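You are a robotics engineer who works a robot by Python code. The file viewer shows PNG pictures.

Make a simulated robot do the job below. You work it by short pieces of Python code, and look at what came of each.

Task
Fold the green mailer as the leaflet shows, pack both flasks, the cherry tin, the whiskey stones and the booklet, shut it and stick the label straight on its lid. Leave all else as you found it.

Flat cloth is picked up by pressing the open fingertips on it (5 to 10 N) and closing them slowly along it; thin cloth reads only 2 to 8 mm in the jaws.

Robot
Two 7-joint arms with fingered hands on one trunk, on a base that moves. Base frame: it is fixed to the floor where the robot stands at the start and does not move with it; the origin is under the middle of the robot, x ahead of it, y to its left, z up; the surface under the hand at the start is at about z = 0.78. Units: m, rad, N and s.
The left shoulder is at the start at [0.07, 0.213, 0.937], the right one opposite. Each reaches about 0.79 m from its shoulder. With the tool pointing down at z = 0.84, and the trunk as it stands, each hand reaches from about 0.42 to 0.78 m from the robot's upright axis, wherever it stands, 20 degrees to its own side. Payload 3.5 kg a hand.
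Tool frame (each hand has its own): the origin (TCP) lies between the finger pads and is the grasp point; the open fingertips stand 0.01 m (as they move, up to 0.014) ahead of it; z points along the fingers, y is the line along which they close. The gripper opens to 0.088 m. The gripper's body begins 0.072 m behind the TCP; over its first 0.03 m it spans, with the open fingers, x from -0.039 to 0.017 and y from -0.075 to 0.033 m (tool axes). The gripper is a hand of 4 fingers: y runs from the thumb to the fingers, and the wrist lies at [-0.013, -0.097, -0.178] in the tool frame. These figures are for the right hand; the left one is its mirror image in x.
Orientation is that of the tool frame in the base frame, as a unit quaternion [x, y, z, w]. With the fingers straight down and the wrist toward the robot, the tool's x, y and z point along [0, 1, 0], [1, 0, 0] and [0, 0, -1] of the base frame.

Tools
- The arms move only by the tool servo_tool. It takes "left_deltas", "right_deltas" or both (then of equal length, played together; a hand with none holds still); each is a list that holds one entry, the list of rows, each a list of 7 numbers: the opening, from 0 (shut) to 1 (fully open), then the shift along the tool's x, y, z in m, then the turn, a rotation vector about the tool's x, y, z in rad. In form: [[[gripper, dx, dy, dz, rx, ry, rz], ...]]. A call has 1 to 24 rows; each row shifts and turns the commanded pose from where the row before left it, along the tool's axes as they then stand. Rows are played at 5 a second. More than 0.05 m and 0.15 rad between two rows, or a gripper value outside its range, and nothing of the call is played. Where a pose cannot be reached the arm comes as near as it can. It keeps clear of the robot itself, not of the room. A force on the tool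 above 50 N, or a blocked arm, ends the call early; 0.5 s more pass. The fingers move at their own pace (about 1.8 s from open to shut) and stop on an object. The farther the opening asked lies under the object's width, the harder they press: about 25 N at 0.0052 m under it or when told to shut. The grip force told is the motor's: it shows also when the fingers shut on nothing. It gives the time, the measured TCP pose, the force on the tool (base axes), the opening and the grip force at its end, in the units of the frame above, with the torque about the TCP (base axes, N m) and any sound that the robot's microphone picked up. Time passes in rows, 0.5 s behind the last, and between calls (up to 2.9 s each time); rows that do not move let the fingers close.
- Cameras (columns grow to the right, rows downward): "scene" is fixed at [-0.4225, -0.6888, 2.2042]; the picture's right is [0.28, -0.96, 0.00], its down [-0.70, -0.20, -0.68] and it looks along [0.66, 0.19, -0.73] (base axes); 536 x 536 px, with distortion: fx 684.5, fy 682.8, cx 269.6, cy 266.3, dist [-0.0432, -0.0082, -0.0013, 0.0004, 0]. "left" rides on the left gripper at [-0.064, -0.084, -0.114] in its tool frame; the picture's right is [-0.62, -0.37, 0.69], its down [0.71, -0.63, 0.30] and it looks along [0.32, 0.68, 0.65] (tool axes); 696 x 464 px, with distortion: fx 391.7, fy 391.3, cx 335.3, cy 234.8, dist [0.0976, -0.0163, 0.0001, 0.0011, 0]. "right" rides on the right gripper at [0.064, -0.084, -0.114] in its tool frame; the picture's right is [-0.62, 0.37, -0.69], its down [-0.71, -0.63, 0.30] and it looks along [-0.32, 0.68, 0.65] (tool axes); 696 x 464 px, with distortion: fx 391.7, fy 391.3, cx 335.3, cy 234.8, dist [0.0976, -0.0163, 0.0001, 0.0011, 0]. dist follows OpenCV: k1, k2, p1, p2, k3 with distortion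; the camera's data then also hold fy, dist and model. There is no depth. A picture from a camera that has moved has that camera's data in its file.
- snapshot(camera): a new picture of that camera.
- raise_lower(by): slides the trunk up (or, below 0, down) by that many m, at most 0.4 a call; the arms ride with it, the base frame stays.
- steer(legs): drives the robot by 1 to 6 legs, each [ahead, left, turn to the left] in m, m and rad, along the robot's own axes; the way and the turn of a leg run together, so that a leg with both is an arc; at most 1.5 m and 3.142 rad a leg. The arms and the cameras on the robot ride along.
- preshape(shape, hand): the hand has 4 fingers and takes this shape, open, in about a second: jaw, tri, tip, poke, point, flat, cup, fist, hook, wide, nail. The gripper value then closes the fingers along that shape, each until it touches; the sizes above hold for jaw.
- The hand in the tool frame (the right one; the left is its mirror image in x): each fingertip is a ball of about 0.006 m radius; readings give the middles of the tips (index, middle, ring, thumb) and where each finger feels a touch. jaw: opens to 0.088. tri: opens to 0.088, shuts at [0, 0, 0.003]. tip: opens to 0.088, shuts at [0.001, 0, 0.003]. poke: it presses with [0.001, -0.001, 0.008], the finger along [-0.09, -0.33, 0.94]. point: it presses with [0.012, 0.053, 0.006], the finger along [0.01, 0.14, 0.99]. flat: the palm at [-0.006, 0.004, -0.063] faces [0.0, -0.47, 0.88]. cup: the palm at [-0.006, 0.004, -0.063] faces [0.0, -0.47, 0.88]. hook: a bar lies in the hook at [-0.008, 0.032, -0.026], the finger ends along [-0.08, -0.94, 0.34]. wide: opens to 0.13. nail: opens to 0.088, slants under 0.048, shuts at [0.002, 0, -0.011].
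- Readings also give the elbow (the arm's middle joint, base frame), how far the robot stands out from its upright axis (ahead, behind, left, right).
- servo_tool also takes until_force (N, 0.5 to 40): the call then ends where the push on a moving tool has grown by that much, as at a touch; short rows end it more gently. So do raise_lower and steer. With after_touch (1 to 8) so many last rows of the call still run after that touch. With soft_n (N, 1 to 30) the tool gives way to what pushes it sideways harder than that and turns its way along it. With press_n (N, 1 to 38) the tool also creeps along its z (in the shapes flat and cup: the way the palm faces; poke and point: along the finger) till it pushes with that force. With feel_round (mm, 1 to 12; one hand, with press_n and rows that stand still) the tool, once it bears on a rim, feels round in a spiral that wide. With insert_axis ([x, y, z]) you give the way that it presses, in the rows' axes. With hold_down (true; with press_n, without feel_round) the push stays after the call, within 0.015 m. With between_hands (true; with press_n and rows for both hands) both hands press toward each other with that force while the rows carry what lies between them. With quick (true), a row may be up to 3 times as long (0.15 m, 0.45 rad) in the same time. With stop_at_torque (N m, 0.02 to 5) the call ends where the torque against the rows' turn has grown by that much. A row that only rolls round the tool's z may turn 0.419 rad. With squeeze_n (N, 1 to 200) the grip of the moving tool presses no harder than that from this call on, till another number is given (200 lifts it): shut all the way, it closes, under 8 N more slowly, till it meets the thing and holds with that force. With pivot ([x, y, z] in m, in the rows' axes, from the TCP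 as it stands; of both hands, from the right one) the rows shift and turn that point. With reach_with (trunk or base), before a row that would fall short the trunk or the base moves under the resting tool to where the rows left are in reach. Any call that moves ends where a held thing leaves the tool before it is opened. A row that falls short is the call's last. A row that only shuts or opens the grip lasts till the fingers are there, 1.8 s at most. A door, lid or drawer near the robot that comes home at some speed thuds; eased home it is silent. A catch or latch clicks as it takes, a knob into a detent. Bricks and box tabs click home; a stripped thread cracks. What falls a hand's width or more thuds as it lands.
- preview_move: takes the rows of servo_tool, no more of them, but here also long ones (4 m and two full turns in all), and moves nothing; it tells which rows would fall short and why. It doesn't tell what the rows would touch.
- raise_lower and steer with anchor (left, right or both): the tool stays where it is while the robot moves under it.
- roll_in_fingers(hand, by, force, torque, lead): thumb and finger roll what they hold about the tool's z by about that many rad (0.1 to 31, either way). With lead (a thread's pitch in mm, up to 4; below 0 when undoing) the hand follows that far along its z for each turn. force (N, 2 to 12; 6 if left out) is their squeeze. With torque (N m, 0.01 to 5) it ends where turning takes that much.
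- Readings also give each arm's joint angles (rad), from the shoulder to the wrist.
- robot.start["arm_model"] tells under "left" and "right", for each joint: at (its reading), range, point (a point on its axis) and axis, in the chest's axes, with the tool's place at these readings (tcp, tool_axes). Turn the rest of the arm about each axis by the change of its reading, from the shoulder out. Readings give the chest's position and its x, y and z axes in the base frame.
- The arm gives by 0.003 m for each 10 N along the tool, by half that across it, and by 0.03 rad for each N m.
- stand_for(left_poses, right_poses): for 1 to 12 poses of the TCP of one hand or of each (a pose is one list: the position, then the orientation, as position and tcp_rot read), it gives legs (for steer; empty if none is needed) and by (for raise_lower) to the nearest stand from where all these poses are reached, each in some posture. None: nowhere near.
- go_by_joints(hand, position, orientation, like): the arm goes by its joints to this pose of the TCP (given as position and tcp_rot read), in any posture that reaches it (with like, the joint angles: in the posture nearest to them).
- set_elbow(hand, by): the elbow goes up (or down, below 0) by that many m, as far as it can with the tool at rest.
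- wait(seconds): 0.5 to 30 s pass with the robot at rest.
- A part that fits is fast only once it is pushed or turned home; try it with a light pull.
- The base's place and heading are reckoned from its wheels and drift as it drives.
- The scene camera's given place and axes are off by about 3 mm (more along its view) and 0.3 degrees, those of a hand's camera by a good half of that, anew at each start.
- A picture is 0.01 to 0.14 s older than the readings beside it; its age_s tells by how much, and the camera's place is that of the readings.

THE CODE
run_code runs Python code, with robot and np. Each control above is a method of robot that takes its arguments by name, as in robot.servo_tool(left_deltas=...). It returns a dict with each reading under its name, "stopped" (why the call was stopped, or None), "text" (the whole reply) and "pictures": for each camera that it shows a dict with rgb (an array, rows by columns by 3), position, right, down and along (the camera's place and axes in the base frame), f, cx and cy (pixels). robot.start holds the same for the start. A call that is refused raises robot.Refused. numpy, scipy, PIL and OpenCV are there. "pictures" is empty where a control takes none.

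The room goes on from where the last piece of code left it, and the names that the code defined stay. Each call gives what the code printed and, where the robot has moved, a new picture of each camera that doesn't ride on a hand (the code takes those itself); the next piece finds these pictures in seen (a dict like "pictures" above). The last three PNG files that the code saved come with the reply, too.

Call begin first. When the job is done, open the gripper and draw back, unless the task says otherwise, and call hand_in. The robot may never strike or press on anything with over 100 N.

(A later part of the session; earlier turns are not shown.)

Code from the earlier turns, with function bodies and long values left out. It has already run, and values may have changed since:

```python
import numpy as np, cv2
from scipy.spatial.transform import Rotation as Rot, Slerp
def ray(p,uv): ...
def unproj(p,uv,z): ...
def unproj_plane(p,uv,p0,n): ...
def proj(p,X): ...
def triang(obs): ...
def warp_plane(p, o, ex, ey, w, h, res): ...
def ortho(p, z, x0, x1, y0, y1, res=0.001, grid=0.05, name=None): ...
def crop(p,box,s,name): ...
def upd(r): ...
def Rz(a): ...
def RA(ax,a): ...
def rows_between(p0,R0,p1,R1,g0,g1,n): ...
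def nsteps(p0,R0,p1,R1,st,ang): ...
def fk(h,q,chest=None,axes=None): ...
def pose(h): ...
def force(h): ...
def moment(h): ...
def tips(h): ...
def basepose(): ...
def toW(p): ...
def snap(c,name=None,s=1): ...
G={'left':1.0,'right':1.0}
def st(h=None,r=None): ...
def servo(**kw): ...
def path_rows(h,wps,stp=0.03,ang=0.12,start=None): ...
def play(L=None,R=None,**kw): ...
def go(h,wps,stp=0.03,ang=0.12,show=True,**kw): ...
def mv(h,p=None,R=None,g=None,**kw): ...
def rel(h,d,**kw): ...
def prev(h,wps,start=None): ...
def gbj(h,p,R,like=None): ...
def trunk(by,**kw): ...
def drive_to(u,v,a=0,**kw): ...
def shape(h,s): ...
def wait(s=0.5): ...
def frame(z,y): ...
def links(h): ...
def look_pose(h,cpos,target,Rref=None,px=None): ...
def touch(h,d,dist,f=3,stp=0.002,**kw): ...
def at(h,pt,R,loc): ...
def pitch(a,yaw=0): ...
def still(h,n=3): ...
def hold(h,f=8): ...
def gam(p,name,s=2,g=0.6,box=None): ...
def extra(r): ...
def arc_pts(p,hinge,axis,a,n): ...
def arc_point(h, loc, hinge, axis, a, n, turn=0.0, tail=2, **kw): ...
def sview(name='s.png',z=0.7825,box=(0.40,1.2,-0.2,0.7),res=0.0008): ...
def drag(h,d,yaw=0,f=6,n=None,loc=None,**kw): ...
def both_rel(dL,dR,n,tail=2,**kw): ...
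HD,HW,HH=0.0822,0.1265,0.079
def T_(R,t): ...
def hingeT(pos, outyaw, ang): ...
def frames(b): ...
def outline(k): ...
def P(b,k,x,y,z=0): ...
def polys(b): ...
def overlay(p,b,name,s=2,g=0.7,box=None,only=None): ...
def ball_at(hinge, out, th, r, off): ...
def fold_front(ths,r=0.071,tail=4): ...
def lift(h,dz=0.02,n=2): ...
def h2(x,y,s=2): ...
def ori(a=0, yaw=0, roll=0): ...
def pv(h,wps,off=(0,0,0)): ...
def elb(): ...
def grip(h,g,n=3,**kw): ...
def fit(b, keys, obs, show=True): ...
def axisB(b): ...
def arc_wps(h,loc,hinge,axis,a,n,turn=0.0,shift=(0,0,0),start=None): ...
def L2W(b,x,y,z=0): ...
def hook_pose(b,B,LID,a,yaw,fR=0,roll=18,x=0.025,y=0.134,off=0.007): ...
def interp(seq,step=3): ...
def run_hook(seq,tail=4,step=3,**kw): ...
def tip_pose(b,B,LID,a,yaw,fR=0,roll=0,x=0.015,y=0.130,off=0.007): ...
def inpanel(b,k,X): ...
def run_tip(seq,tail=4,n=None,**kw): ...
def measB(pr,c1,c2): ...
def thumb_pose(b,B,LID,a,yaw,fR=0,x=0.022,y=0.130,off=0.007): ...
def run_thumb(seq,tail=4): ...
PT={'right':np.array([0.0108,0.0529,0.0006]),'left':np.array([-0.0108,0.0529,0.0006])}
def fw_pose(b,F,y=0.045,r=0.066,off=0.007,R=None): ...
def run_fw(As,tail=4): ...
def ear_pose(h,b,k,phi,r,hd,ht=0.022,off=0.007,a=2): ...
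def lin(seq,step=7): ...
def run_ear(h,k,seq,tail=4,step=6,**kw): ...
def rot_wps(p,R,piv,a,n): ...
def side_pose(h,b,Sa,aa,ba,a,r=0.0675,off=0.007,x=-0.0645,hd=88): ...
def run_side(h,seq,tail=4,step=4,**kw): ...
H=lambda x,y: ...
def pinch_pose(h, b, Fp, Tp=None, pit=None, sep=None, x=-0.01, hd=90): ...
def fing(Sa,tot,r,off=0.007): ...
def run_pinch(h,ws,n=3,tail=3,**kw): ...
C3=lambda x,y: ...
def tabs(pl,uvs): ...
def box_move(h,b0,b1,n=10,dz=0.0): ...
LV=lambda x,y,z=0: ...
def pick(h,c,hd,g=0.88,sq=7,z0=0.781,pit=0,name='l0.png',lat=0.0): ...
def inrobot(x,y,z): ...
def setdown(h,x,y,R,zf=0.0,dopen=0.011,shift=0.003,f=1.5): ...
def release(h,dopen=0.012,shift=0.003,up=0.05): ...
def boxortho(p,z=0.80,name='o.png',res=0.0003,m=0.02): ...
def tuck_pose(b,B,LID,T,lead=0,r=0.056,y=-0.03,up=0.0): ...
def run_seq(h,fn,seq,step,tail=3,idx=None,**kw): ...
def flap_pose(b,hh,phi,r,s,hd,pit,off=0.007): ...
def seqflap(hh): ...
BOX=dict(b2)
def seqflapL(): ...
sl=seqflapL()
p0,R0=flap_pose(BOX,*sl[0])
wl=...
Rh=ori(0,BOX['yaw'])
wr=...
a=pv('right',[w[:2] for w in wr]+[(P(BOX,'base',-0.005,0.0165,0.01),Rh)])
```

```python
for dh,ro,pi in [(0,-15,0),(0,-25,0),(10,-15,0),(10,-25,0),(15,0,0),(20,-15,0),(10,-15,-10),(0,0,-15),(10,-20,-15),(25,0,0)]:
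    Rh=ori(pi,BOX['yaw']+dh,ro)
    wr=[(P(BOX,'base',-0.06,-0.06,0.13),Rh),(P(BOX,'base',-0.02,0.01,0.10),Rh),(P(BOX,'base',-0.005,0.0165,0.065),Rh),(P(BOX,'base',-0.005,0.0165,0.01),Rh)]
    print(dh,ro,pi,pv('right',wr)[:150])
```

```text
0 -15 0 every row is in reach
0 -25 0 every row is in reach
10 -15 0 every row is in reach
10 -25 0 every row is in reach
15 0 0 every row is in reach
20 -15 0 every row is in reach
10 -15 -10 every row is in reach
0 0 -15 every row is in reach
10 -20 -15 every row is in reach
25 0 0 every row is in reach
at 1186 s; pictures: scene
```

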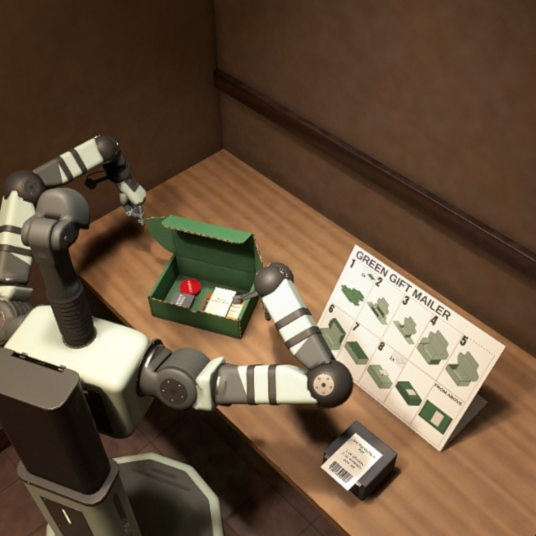

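```python
Rh=ori(0,BOX['yaw']); Rq=ori(0,BOX['yaw']+5,-15)
wr=[(P(BOX,'base',-0.06,-0.06,0.13),Rq,0.8),(P(BOX,'base',-0.02,0.01,0.10),Rq,0.8),(P(BOX,'base',-0.005,0.0165,0.065),Rh,0.8)]
a=pv('right',[w[:2] for w in wr]+[(P(BOX,'base',-0.005,0.0165,0.01),Rh)]); print(a)
if a.startswith('every'):
    go('right',wr,stp=0.02)
    print([np.round(inpanel(BOX,'base',t),4) for t in tips('right')])
    pr=snap('right','r.png')
```

```text
every row is in reach
R p [0.6755 0.18   0.8457] y [0.88 0.48 0.  ] z [ 0.  0. -1.] F [-0.3 -0.2 -1.2] w 0.0704 gf 0.0
[array([0.0367, 0.0156, 0.061 ]), array([-0.0073,  0.0097,  0.104 ]), array([-0.0101, -0.0051,  0.1093]), array([-0.0464,  0.0158,  0.0617])]
at 1193 s; pictures: scene, r.png
```

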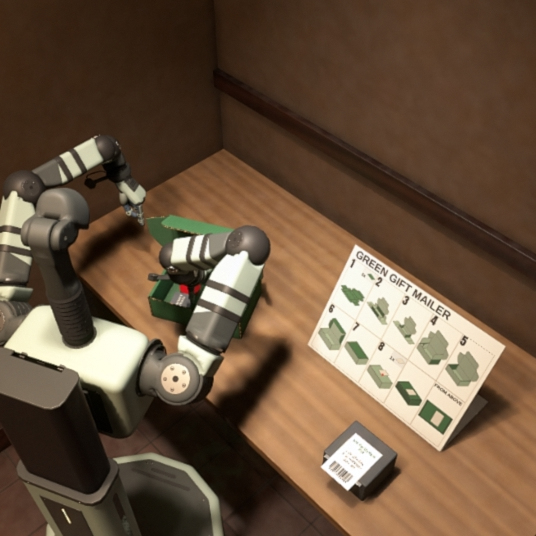

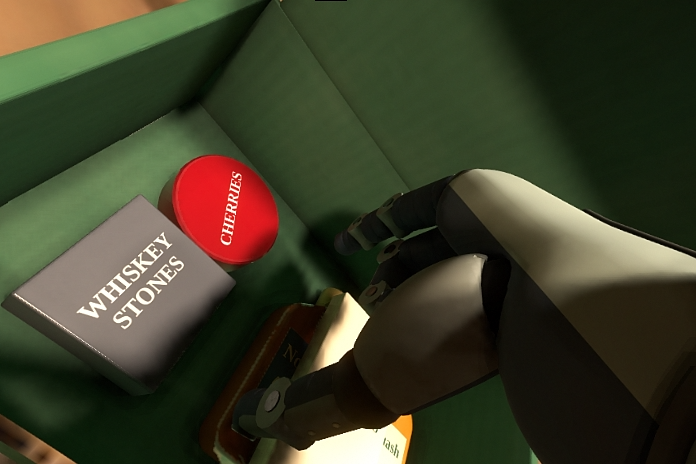

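```python
mv('right',P(BOX,'base',-0.005,0.018,0.025),Rh,stp=0.008,until_force=3)
print([np.round(inpanel(BOX,'base',t),4) for t in tips('right')])
touch('right',[0,0,-1],0.025,3)
z=inpanel(BOX,'base',tips('right')[0])[2]; print(z)
if z<0.012:
    hold('right',15)
    go('left',wl[4:],stp=0.01); elb()
    pl=snap('left'); overlay(pl,BOX,'l.png',1.5)
```

```text
R p [0.6737 0.1812 0.807 ] y [ 0.88  0.48 -0.01] z [-0.01 -0.   -1.  ] F [-0.4 -0.1 -0.2] w 0.0704 gf 0.0
[array([0.0356, 0.0176, 0.0219]), array([-0.008 ,  0.0116,  0.0653]), array([-0.0108, -0.0032,  0.0706]), array([-0.0475,  0.0175,  0.0234])]
  STOPPED: stopped in row 11 (right hand): the force on the tool changed by as much as was asked; the commanded pose now lies on th
   R touch I[0.71  0.205 0.784]
R p [0.6721 0.1828 0.7921] y [ 0.88  0.48 -0.  ] z [-0.  0. -1.] F [-0.3  0.1  2.2] w 0.0703 gf 0.0
0.007241122178479609
   L mF [ 0.03 -0.07 -0.33] | R mF [ 0.12 -1.81 12.82] | R touch I[0.711 0.207 0.783] T[0.63  0.163 0.783]
R p [0.6721 0.1833 0.7916] y [0.88 0.47 0.  ] z [ 0.  0. -1.] F [-0.2 -2.3 15.7] w 0.0694 gf 0.1
   R touch I[0.711 0.207 0.783] T[0.63  0.162 0.783]
L p [0.6861 0.413  0.9524] y [ 0.45 -0.82 -0.34] z [-0.16  0.3  -0.94] F [ 0.3 -0.3  0.1] w 0.0 gf 0.0
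elbows [0.414 0.397 1.212] [ 0.643 -0.043  1.173]
at 1201 s; pictures: scene, l.png
```

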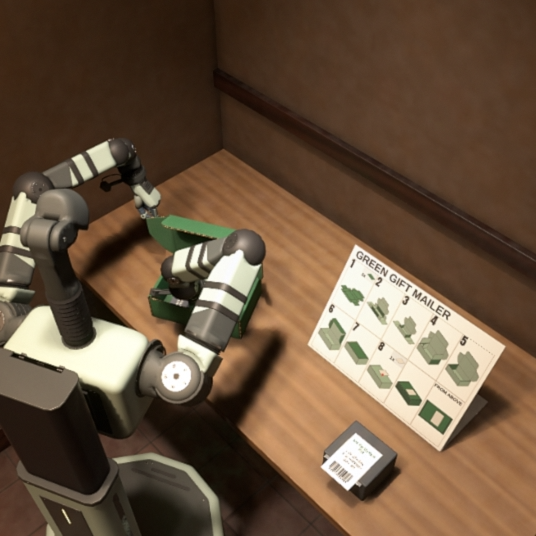

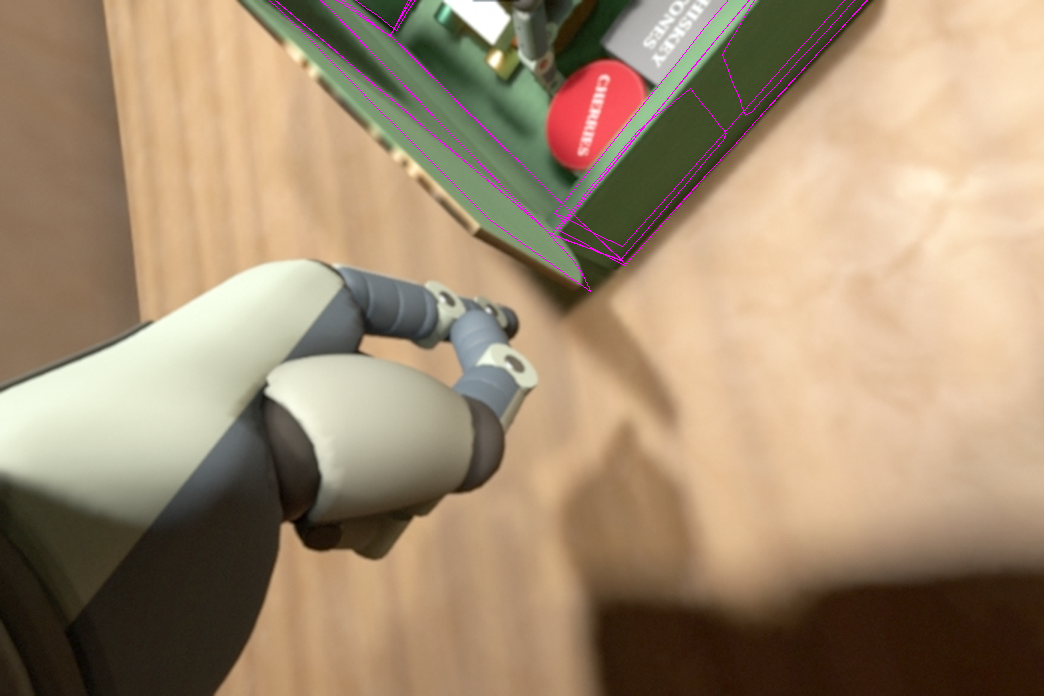

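```python
r=run_seq('left',flap_pose,sl[:4],5)
pl=snap('left'); overlay(pl,dict(BOX,fL=72,LID=17),'l.png',1.5); elb()
```

```text
L mF [-0.7   1.74  0.8 ] | L touch I[0.642 0.296 0.927] | R mF [ 2.93  2.73 14.  ] | R touch I[0.71  0.207 0.783] T[0.636 0.167 0.783]
L p [0.6192 0.3532 0.9256] y [ 0.59 -0.81 -0.04] z [-0.03  0.02 -1.  ] F [0.1 1.4 1. ] w 0.0 gf 0.1
elbows [0.313 0.505 1.176] [ 0.645 -0.044  1.177]
at 1206 s; pictures: scene, l.png
```

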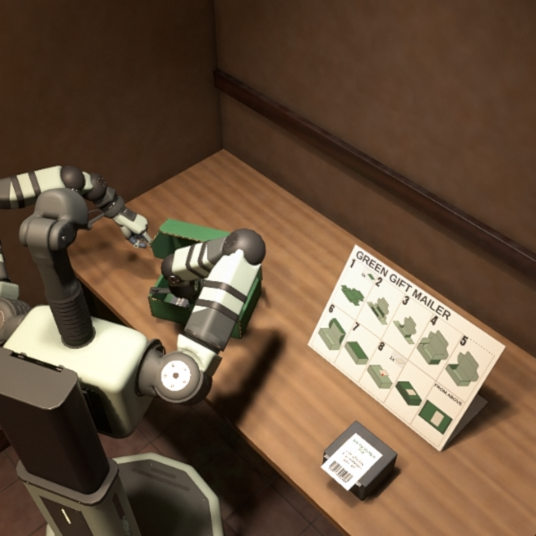

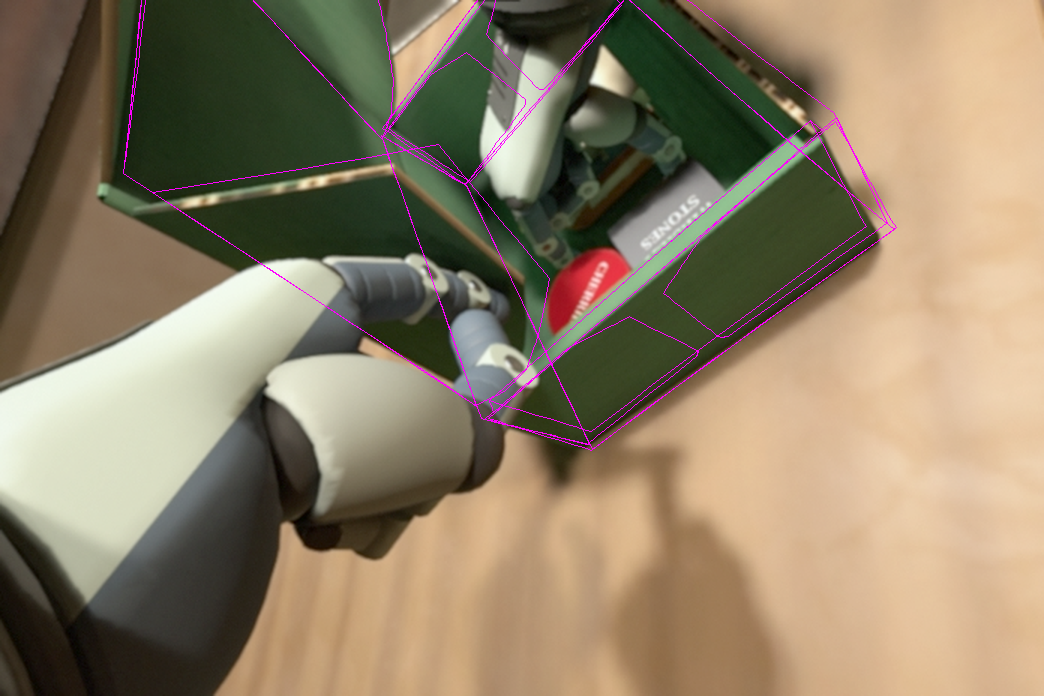

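```python
obs=[(pl,'fL',(0,-0.153),H(135,210)),(pl,'fL',(0.07,-0.129),H(392,168)),(pl,'LID',(0.16,0.1165),H(103,192)),
     (pl,'base',(-HD,HW),H(879,240)),(pl,'base',(HD,HW),H(590,449))]
b2=fit(dict(BOX,LID=15,fL=70),['u','v','yaw','LID','fL'],obs)
overlay(pl,b2,'l.png',1.5)
tp=pose('left')[0]+pose('left')[1].apply(PT['left']); print(tp, inpanel(b2,'fL',tp)); st('right')
```

```text
{'u': 0.689, 'v': 0.1665, 'yaw': 26.949, 'LID': 14.7084, 'fL': 69.8355} res [-3.8 -0.1  4.5  0.5 -2.2  0.7  1.3 -2.3 -5.4 -1.7]
[0.6418 0.3043 0.9232] [ 0.0596 -0.0741 -0.0076]
R p [0.6734 0.1839 0.7924] y [ 0.88  0.48 -0.01] z [-0.01  0.   -1.  ] F [ 2.2  2.5 13.8] w 0.0694 gf 0.0
at 1206 s; pictures: l.png
```

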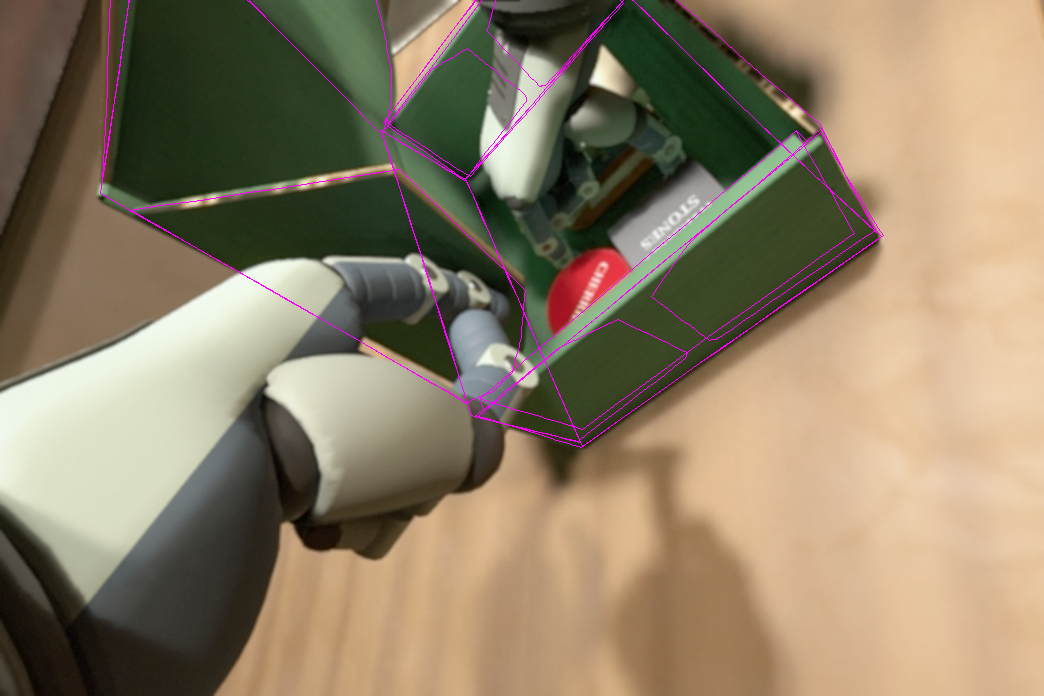

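```python
p0,R0=pose('left')
tgt=P(dict(b2,LID=13,fL=94),'fL',0.057,-0.074,-0.0076)
print(tgt-tp)
mv('left',p0+(tgt-tp),R0,stp=0.003)
pl=snap('left'); overlay(pl,dict(b2,fL=94,LID=13),'l.png',1.5); elb()
```

```text
[ 0.009  -0.0224  0.0012]
   L touch I[0.65  0.275 0.922] | R touch I[0.711 0.206 0.783] T[0.636 0.167 0.783]
L p [0.626  0.3303 0.9249] y [ 0.59 -0.81 -0.04] z [-0.03  0.02 -1.  ] F [-0.9  2.6  0.3] w 0.0 gf 0.0
elbows [0.322 0.498 1.181] [ 0.645 -0.044  1.177]
at 1208 s; pictures: scene, l.png
```

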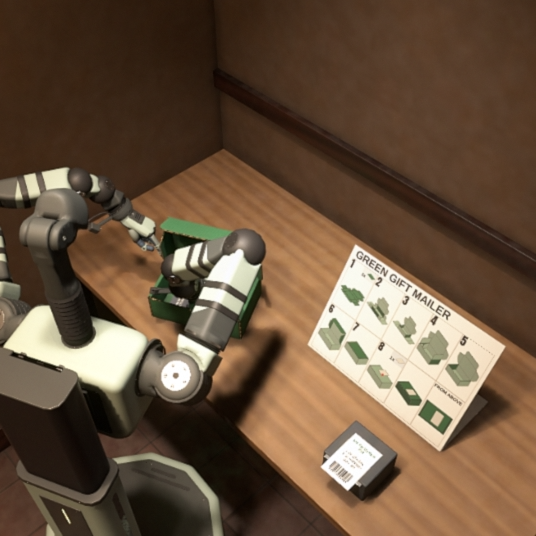

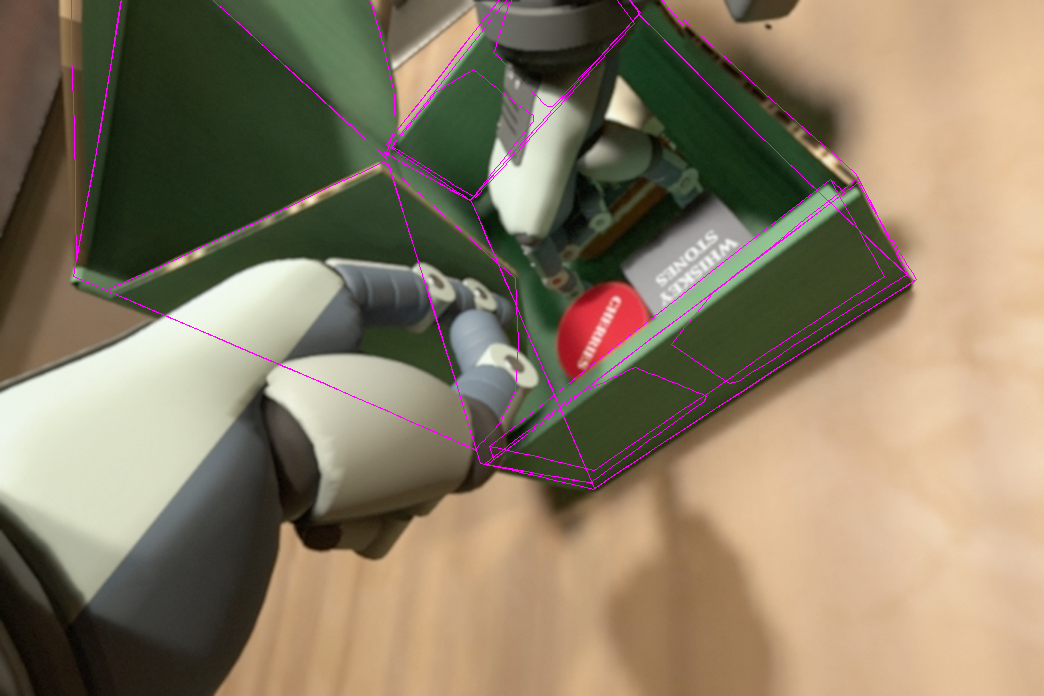

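```python
BOX=dict(b2,LID=9.8,fL=58)
p0,R0=pose('left')
mv('left',p0+LV(0.008,0.06,0.004),R0,stp=0.006)
pR,RR=pose('right')
go('right',[(pR+LV(0,0,0.012),RR)],stp=0.006)
pR,RR=pose('right')
w=[(P(BOX,'base',-0.005,0.0185,0.065),Rh),(P(BOX,'base',-0.02,0.01,0.10),Rq),(P(BOX,'base',-0.06,-0.06,0.13),Rq),(P(BOX,'base',-0.08,-0.19,0.17),ori(0,BOX['yaw']+25))]
a=pv('right',w); print(a)
if a.startswith('every'): go('right',w,stp=0.02)
pl=snap('left'); overlay(pl,BOX,'l.png',1.5); pr=snap('right'); overlay(pr,BOX,'r.png',1.5); elb()
```

```text
R touch I[0.71  0.207 0.782] T[0.636 0.168 0.783]
L p [0.6084 0.3858 0.9294] y [ 0.59 -0.81 -0.04] z [-0.03  0.02 -1.  ] F [0.5 0.5 0.6] w 0.0 gf 0.0
R p [0.6721 0.1819 0.7965] y [ 0.88  0.48 -0.  ] z [-0. -0. -1.] F [0.2 0.  0.4] w 0.0735 gf 0.0
every row is in reach
R p [ 0.7042 -0.0377  0.9514] y [0.62 0.79 0.  ] z [ 0.  0. -1.] F [ 0.3 -0.3 -0.3] w 0.0736 gf 0.0
elbows [0.296 0.51  1.173] [ 0.557 -0.361  1.12 ]
at 1216 s; pictures: scene, l.png, r.png
```

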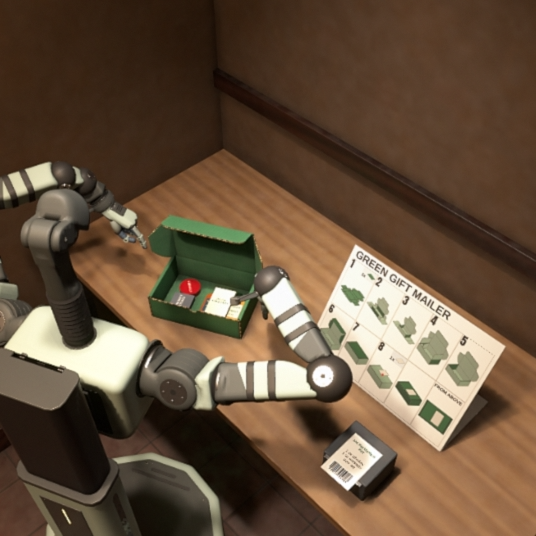

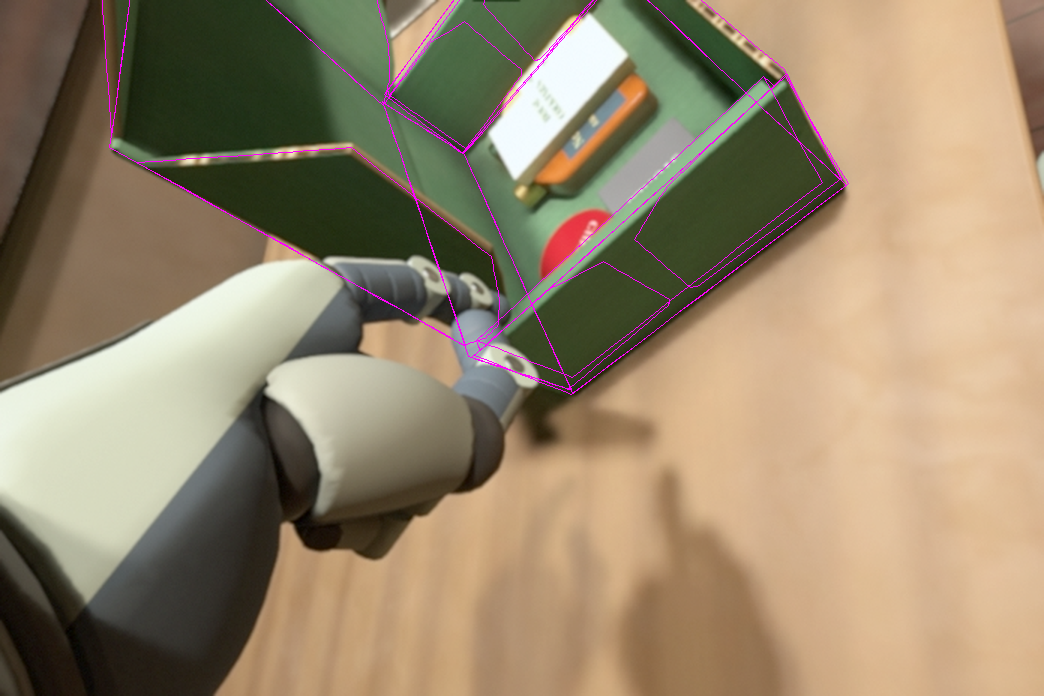

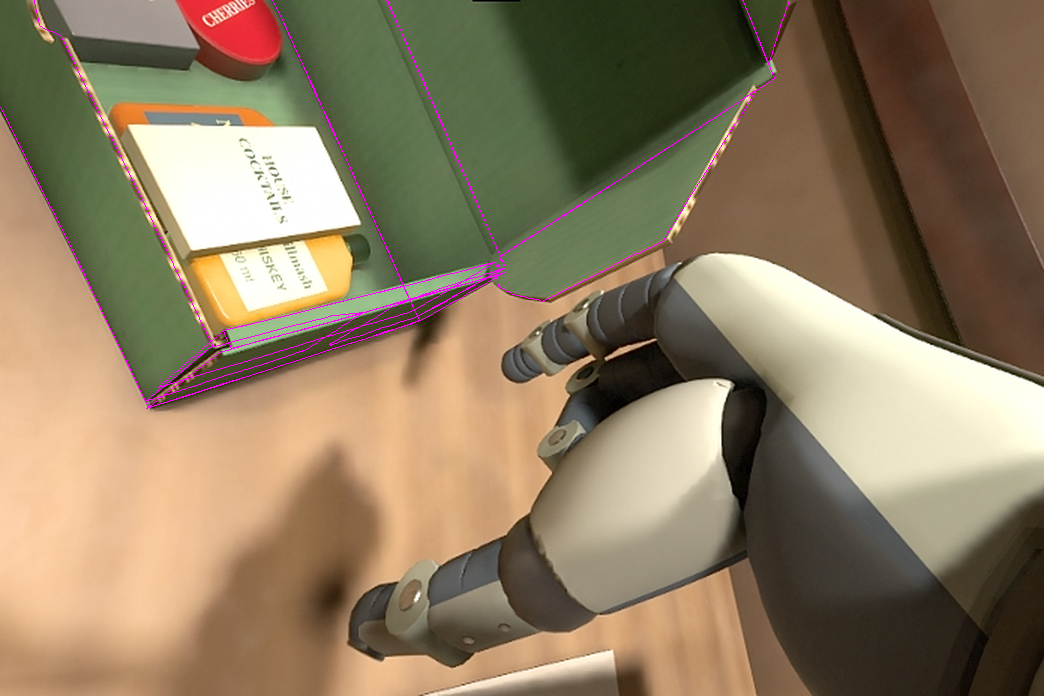

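```python
def lidframe(b,al):
    o=P(b,'LID',0,0); a=np.radians(al)
    Rb=Rz(b['yaw'])
    return o,Rb.apply([-np.sin(a),0,np.cos(a)]),Rb.apply([0,1,0]),Rb.apply([-np.cos(a),0,-np.sin(a)])
G2=0.6; SEP=0.013+0.086*G2
def s2pose(b,h,al,out=0.0,back=0.0,st_=0.118,ds=0.0,r=0.043,phi=93.5,psi=45,up=0.0):
    sg=1 if h=='left' else -1
    o,es,ey,en=lidframe(b,al); eo=sg*ey; f=np.radians(phi); off=0.0075
    Tp=o+st_*es+(0.1165+r*np.cos(f)+off*np.sin(f))*eo+(r*np.sin(f)-off*np.cos(f))*en
    dn=-(r*np.sin(f)-off*np.cos(f))-off
    dy=np.sqrt(SEP**2-dn**2-ds**2)
    y=(dn*en-dy*eo+ds*es)/SEP
    zv=np.cross(y,es); zv/=np.linalg.norm(zv)
    if zv@eo>0: zv=-zv
    zd=-es-(-es@y)*y; zd/=np.linalg.norm(zd)
    z=np.cos(np.radians(psi))*zv+np.sin(np.radians(psi))*zd
    R=Rot.from_matrix(np.c_[np.cross(y,z),y,z])
    p=Tp+y*SEP/2-0.003*z+out*eo-back*en+up*es
    return p,R
try: Rot
except NameError:
    from scipy.spatial.transform import Rotation as Rot
al0=BOX['LID']+BOX['B']-90; print(al0, inpanel(BOX,'base',P(BOX,'LID',0,0)))
for h in('right','left'):
  for psi in (45,55):
    for off in [(0,0,0),tuple(LV(-0.06,0)),(0,0,0.06)]:
        w=[s2pose(BOX,h,al0,out=0.09,psi=psi),s2pose(BOX,h,al0,psi=psi)]+[s2pose(BOX,h,a,psi=psi) for a in (20,35,50,65)]
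        print(h,psi,np.round(off,3),pv(h,w,off)[:140])
  print([np.round(p+R.apply([0,-0.097,-0.178]),3) for p,R in w])
```

```text
6.299999999999997 [0.087  0.     0.0789]
right 45 [0 0 0] every row is in reach
right 45 [-0.053 -0.027  0.   ] every row is in reach
right 45 [0.   0.   0.06] every row is in reach
right 55 [0 0 0] every row is in reach
right 55 [-0.053 -0.027  0.   ] every row is in reach
right 55 [0.   0.   0.06] every row is in reach
[array([ 0.865, -0.118,  1.122]), array([ 0.824, -0.038,  1.122]), array([ 0.77 , -0.065,  1.101]), array([ 0.718, -0.091,  1.062]), array([ 0.678, -0.112,  1.009]), array([ 0.65 , -0.126,  0.946])]
left 45 [0 0 0] every row is in reach
left 45 [-0.053 -0.027  0.   ] every row is in reach
left 45 [0.   0.   0.06] every row is in reach
left 55 [0 0 0] every row is in reach
left 55 [-0.053 -0.027  0.   ] every row is in reach
left 55 [0.   0.   0.06] every row is in reach
[array([0.563, 0.476, 1.122]), array([0.604, 0.396, 1.122]), array([0.55 , 0.368, 1.101]), array([0.498, 0.342, 1.062]), array([0.457, 0.321, 1.009]), array([0.43 , 0.307, 0.946])]
at 1216 s; pictures: scene
```

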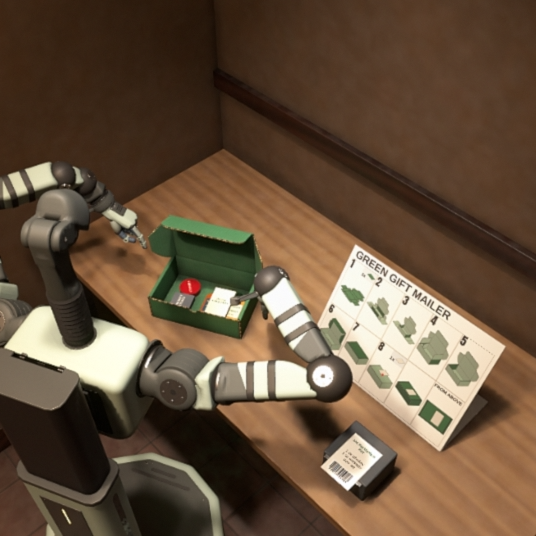

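```python
pL,RL=pose('left')
mv('left',pL+LV(0,0.02,0.01),RL)
shape('left','tip')
grip('left',G2,4,squeeze_n=22); grip('right',G2,4,squeeze_n=22)
wR=[s2pose(BOX,'right',al0,out=0.085,up=0.07,back=-0.08),s2pose(BOX,'right',al0,out=0.075,up=0.06,back=0.01),s2pose(BOX,'right',al0,out=0.055,back=0.008)]
wL=[s2pose(BOX,'left',al0,out=0.105,back=0.01),s2pose(BOX,'left',al0,out=0.055,back=0.008)]
a=pv('right',wR); b=pv('left',wL); print(a,b)
if a.startswith('every') and b.startswith('every'):
    go('left',wL[:1],stp=0.02); elb()
    go('right',wR[:2],stp=0.02); elb(); print(links('right')[-3:])
for h in('left','right'):
    p_,R_=pose(h); print(h,np.round([R_.inv().apply(t-p_) for t in tips(h)],4))
```

```text
L p [0.6003 0.4042 0.9404] y [ 0.59 -0.81 -0.03] z [-0.03  0.02 -1.  ] F [ 0.2  0.1 -0.5] w 0.0 gf 0.1
   L mF [0.07 0.06 0.08] | R mF [-0.07 -0.18  0.  ]
L p [0.6003 0.4043 0.9399] y [ 0.59 -0.81 -0.03] z [-0.03  0.02 -1.  ] F [0.2 0.6 0.1] w 0.052 gf 0.0
   L mF [-0.    0.13 -0.1 ] | R mF [-0.08 -0.05 -0.04]
R p [ 0.7041 -0.0376  0.9514] y [0.62 0.79 0.  ] z [ 0.  0. -1.] F [-0.5  0.9  1.1] w 0.0552 gf 0.0
every row is in reach every row is in reach
L p [0.6534 0.3832 0.9789] y [ 0.98 -0.19  0.09] z [-0.06 -0.66 -0.75] F [ 0.1  0.5 -0.1] w 0.0523 gf 0.0
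elbows [0.283 0.534 1.117] [ 0.556 -0.36   1.124]
R p [0.8253 0.0355 1.0421] y [0.42 0.9  0.09] z [-0.57  0.34 -0.75] F [ 0.7  0.2 -0.5] w 0.0559 gf 0.0
elbows [0.287 0.534 1.117] [ 0.639 -0.243  1.164]
[[ 0.8334 -0.1368  1.1943]
 [ 0.8926 -0.1172  1.1576]
 [ 0.8814 -0.0725  1.1276]]
left [[-0.0005  0.0316  0.0031]
 [ 0.0068 -0.0042 -0.0397]
 [ 0.0211 -0.0059 -0.0464]
 [-0.0004 -0.0333  0.0028]]
right [[ 0.0009  0.0333  0.0036]
 [-0.0074 -0.0035 -0.0386]
 [-0.0212 -0.0065 -0.0465]
 [-0.0001 -0.0337  0.0027]]
at 1228 s; pictures: scene
```

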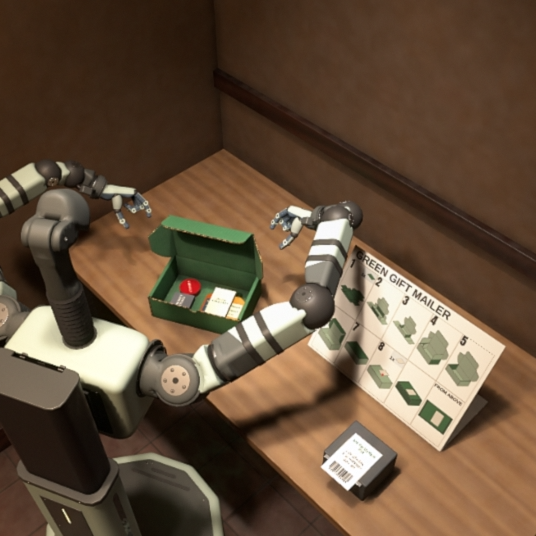

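```python
def both(wL,wR,tail=0,**kw):
    r=play(L=path_rows('left',[(p,R,None,n) for p,R,n in wL])+still('left',tail),R=path_rows('right',[(p,R,None,n) for p,R,n in wR])+still('right',tail),**kw); st('left'); st('right'); return r
def lidloc(b,al,t):
    o,es,ey,en=lidframe(b,al); d=np.array(t)-o; return np.round([d@es,d@ey,d@en],4)
r=both([wL[1]+(8,)],[wR[2]+(8,)],tail=2)
for h in('left','right'): print(h,lidloc(BOX,al0,tips(h)[0]),lidloc(BOX,al0,tips(h)[3]))
pl=snap('left'); overlay(pl,BOX,'l.png',1.5); pr=snap('right'); overlay(pr,BOX,'r.png',1.5); elb()
```

```text
L mF [-0.03 -0.16 -0.28] | R mF [0.11 0.07 0.02]
L p [0.677  0.3372 0.9795] y [ 0.98 -0.2   0.08] z [-0.07 -0.65 -0.75] F [0.5 0.7 0. ] w 0.0523 gf 0.1
R p [0.8168 0.054  0.9772] y [0.42 0.9  0.09] z [-0.57  0.34 -0.75] F [ 0.4 -1.2 -0.2] w 0.0559 gf 0.1
left [ 0.1182  0.136  -0.016 ] [0.1186 0.1764 0.0348]
right [ 0.1164 -0.1352 -0.0131] [ 0.1163 -0.1775  0.0389]
elbows [0.314 0.525 1.112] [ 0.649 -0.252  1.126]
at 1231 s; pictures: scene, l.png, r.png
```

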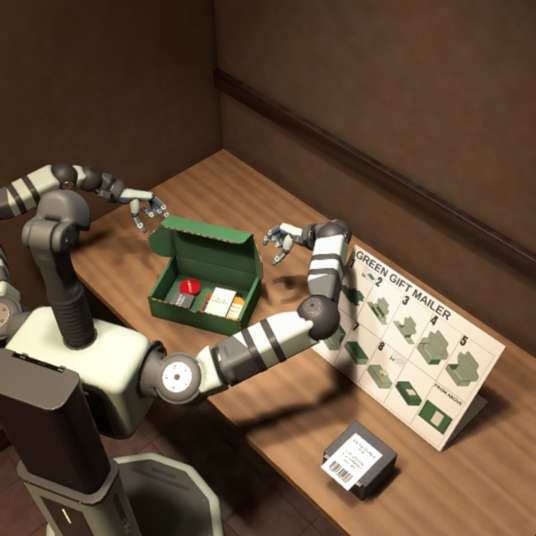

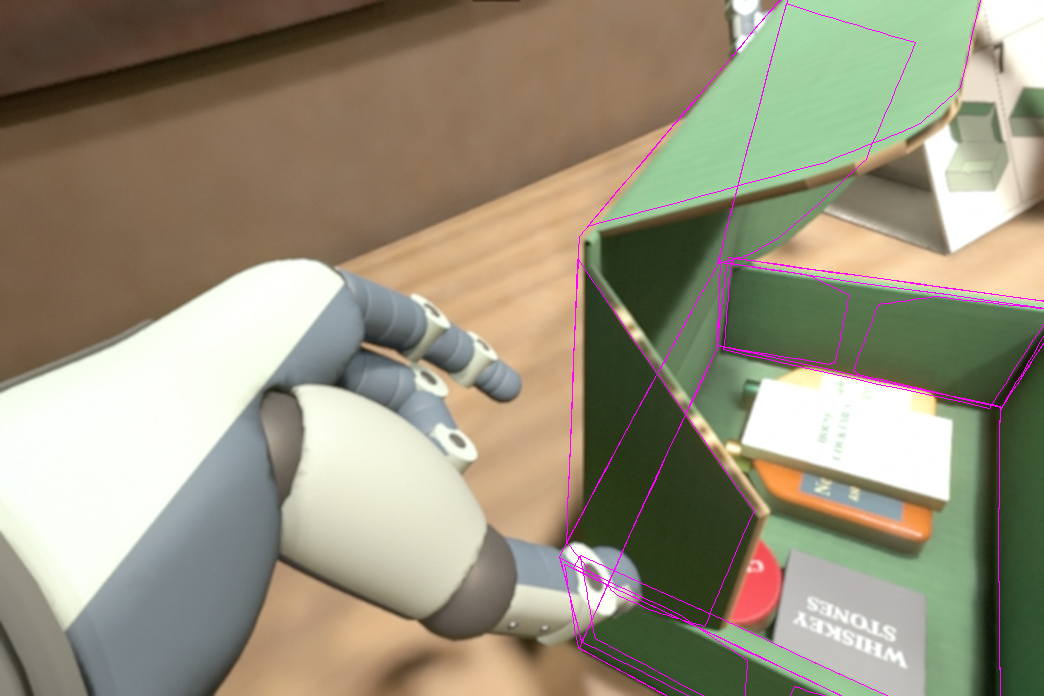

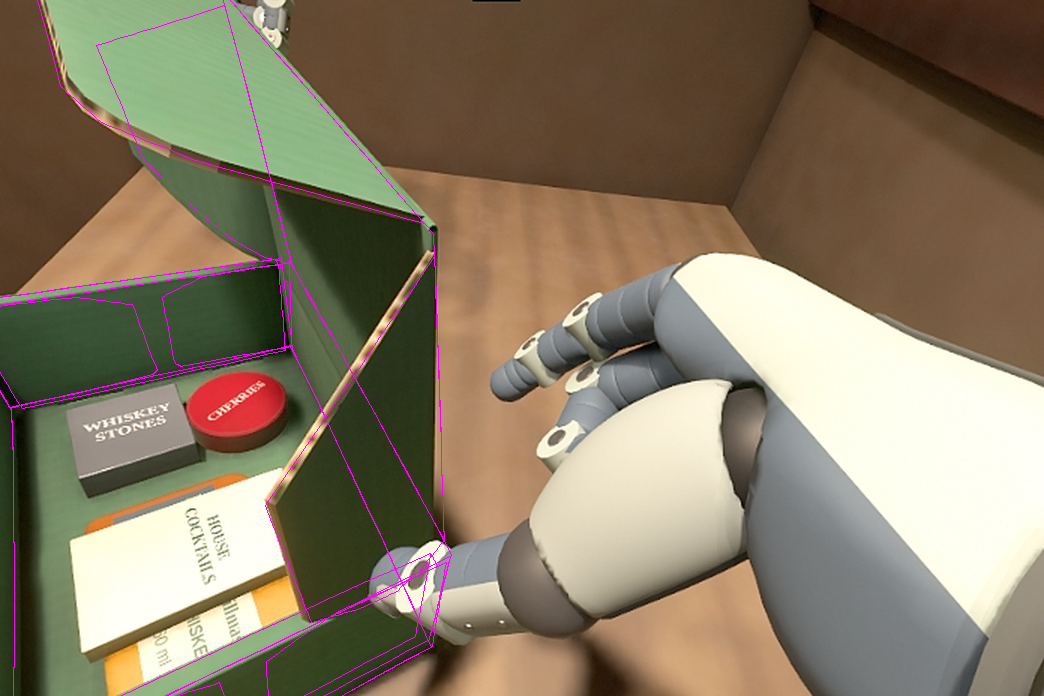

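```python
r=both([s2pose(BOX,'left',al0,out=0.02,back=0.006)+(6,),s2pose(BOX,'left',al0,out=0.001,back=0.002)+(7,)],
       [s2pose(BOX,'right',al0,out=0.02,back=0.006)+(6,),s2pose(BOX,'right',al0,out=0.001,back=0.002)+(7,)],tail=3)
for h in('left','right'): print(h,lidloc(BOX,al0,tips(h)[0]),lidloc(BOX,al0,tips(h)[3]))
bb=dict(BOX,fL=92,fR=92)
pl=snap('left'); overlay(pl,bb,'l.png',1.5); pr=snap('right'); overlay(pr,bb,'r.png',1.5); elb()
```

```text
L mF [-0.83  3.06 -1.11] | L touch M[0.702 0.301 0.992] T[0.663 0.287 0.972] | R mF [ 1.24 -2.66 -0.62] | R touch M[0.808 0.099 0.994] T[0.771 0.076 0.974]
L p [0.6928 0.2855 0.977 ] y [ 0.98 -0.19  0.09] z [-0.06 -0.66 -0.75] F [-0.9  2.7 -1.5] w 0.0523 gf 0.0
R p [0.7898 0.1005 0.979 ] y [0.42 0.9  0.09] z [-0.57  0.34 -0.75] F [ 1.6 -2.3 -0.1] w 0.0548 gf 0.0
left [ 0.117   0.0829 -0.0065] [0.1164 0.1245 0.044 ]
right [ 0.1185 -0.0815 -0.0102] [ 0.1184 -0.1238  0.0417]
elbows [0.335 0.519 1.116] [ 0.653 -0.247  1.12 ]
at 1234 s; pictures: scene, l.png, r.png
```

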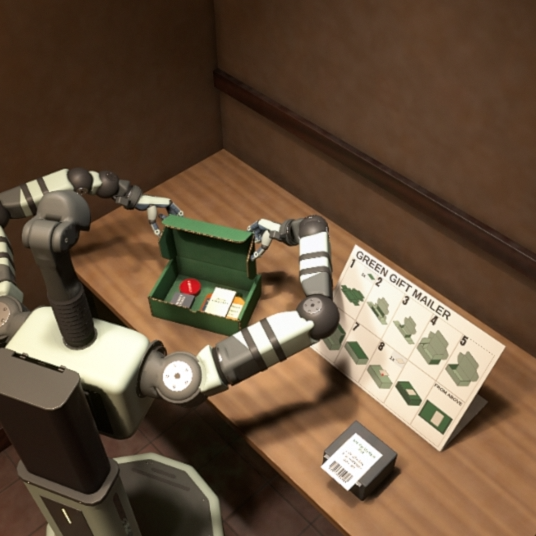

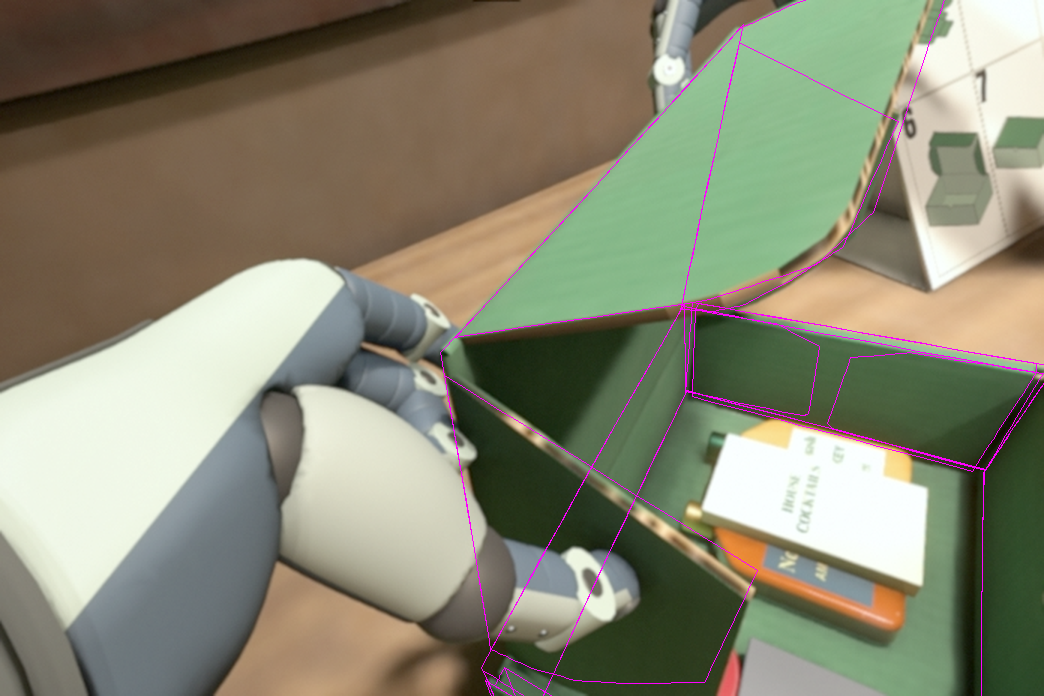

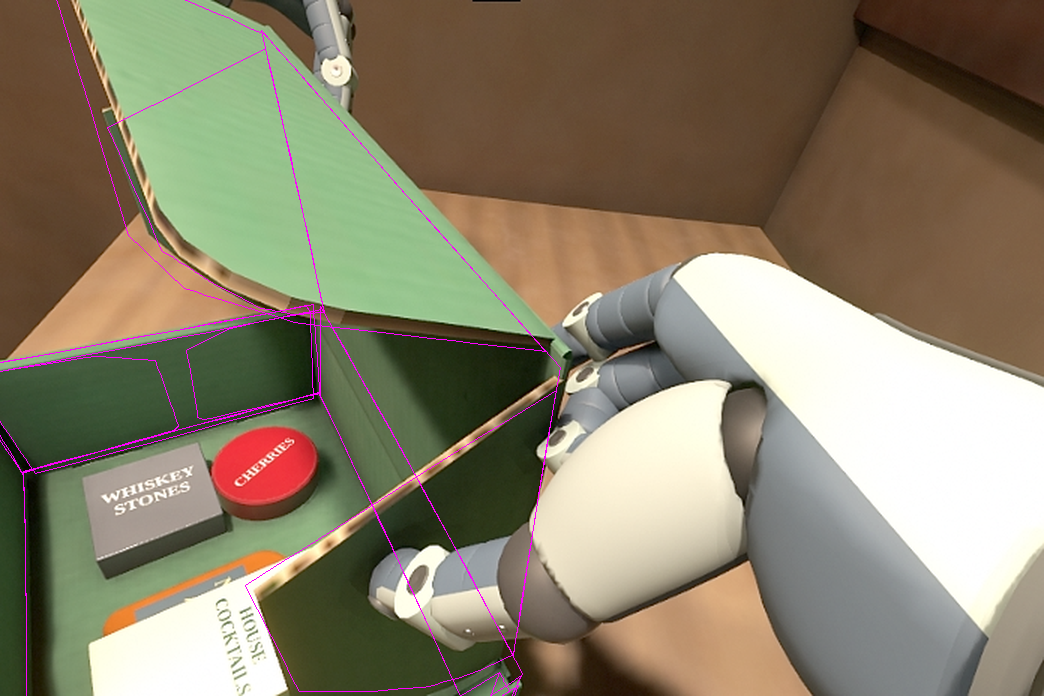

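```python
obsL=[(pl,'fL',(0,-0.153),H(447,374)),(pl,'fL',(0.07,-0.129),H(751,593)),(pl,'LID',(0.16,0.1165),H(444,352)),(pl,'LID',(0.16,-0.1165),H(742,28)),(pl,'fR',(0.07,0.129),H(901,118))]
obsR=[(pr,'fR',(0,0.153),H(560,378)),(pr,'fR',(0.07,0.129),H(258,596)),(pr,'LID',(0.16,-0.1165),H(568,353)),(pr,'LID',(0.16,0.1165),H(265,27)),(pr,'fL',(0.07,-0.129),H(105,111))]
bl=fit(bb,['u','v','z','LID','fL'],obsL[:4]); br=fit(bb,['u','v','z','LID','fR'],obsR[:4])
b3=fit(bb,['u','v','yaw','LID','fL','fR'],obsL+obsR)
for h,c in(('left',[0.702,0.301,0.992]),('right',[0.808,0.099,0.994])): print(lidloc(BOX,al0,c))
for h,c in(('left',[0.663,0.287,0.972]),('right',[0.771,0.076,0.974])): print(lidloc(BOX,al0,c))
```

```text
{'u': 0.6867, 'v': 0.1634, 'z': 0.78, 'LID': 8.2335, 'fL': 86.2676} res [ 0.6  0.5 -0.1 -0.  -0.3 -0.2 -0.3 -0.5]
{'u': 0.6846, 'v': 0.1666, 'z': 0.7824, 'LID': 7.34, 'fR': 85.7983} res [ 0.8 -0.6 -0.1  0.  -1.1  0.8  1.  -0.7]
{'u': 0.6869, 'v': 0.1655, 'yaw': 27.4434, 'LID': 8.4912, 'fL': 86.9173, 'fR': 88.493} res [-3.2  1.5  1.8  1.3 -4.3  0.5 -3.2 -2.6 -3.  -3.6  1.2  4.  -1.1 -0.2 -1.   5.6 -2.7  1.  -2.2  3.8]
[0.1319 0.114  0.    ]
[ 0.1336 -0.1141 -0.0031]
[0.1166 0.1192 0.0431]
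[ 0.1185 -0.1179  0.0422]
at 1234 s; pictures: none, as the robot has not moved
```

```python
def rot_about(pR,o,ax,deg):
    p,R=pR; Q=Rot.from_rotvec(np.array(ax)/np.linalg.norm(ax)*np.radians(deg)); return o+Q.apply(p-o),Q*R
o,es,ey,en=lidframe(BOX,al0)
S2={}
for h,sg in(('left',1),('right',-1)):
    S2[h]=rot_about(s2pose(BOX,h,al0,out=0.001,back=0.002),o+sg*0.1165*ey,es,sg*4)
r=play(L=path_rows('left',[S2['left']+(0.5,4)])+still('left',3),R=path_rows('right',[S2['right']+(0.5,4)])+still('right',3)) if False else None
L=path_rows('left',[S2['left']+(0.5,4)]); Rr=path_rows('right',[S2['right']+(0.5,4)])
print(np.round(L,4))
L=L+[[0.5,0,0,0,0,0,0]]*3; Rr=Rr+[[0.5,0,0,0,0,0,0]]*3
r=play(L=L,R=Rr); st('left'); st('right'); print(G)
for h in('left','right'): print(h,lidloc(BOX,al0,tips(h)[0]),lidloc(BOX,al0,tips(h)[3]))
bl.update(fL=93); br.update(fR=93)
pl=snap('left'); overlay(pl,bl,'l.png',1.5); pr=snap('right'); overlay(pr,br,'r.png',1.5)
```

```text
[[ 0.5    -0.0001  0.0008 -0.0004 -0.0118  0.0006 -0.0127]
 [ 0.5    -0.0001  0.0008 -0.0004 -0.0118  0.0006 -0.0127]
 [ 0.5    -0.0001  0.0008 -0.0004 -0.0118  0.0006 -0.0127]
 [ 0.5    -0.0001  0.0008 -0.0004 -0.0118  0.0006 -0.0127]]
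   L mF [-0.98  1.47 -0.23] | L touch T[0.674 0.288 0.976] | R mF [ 1.17 -0.92  0.61] | R touch I[0.794 0.123 0.976] T[0.773 0.085 0.973]
L p [0.6975 0.2889 0.9806] y [ 0.99 -0.12  0.09] z [-0.01 -0.66 -0.75] F [-1.1  1.8 -0.8] w 0.0372 gf 0.6
R p [0.7886 0.1029 0.9777] y [0.48 0.87 0.09] z [-0.55  0.37 -0.75] F [ 0.9 -0.5  0.3] w 0.0377 gf 1.3
{'left': 0.5, 'right': 0.5}
left [ 0.1194  0.0912 -0.0071] [0.1191 0.1192 0.034 ]
right [ 0.1163 -0.085  -0.0046] [ 0.1174 -0.1159  0.036 ]
at 1236 s; pictures: scene, l.png, r.png
```

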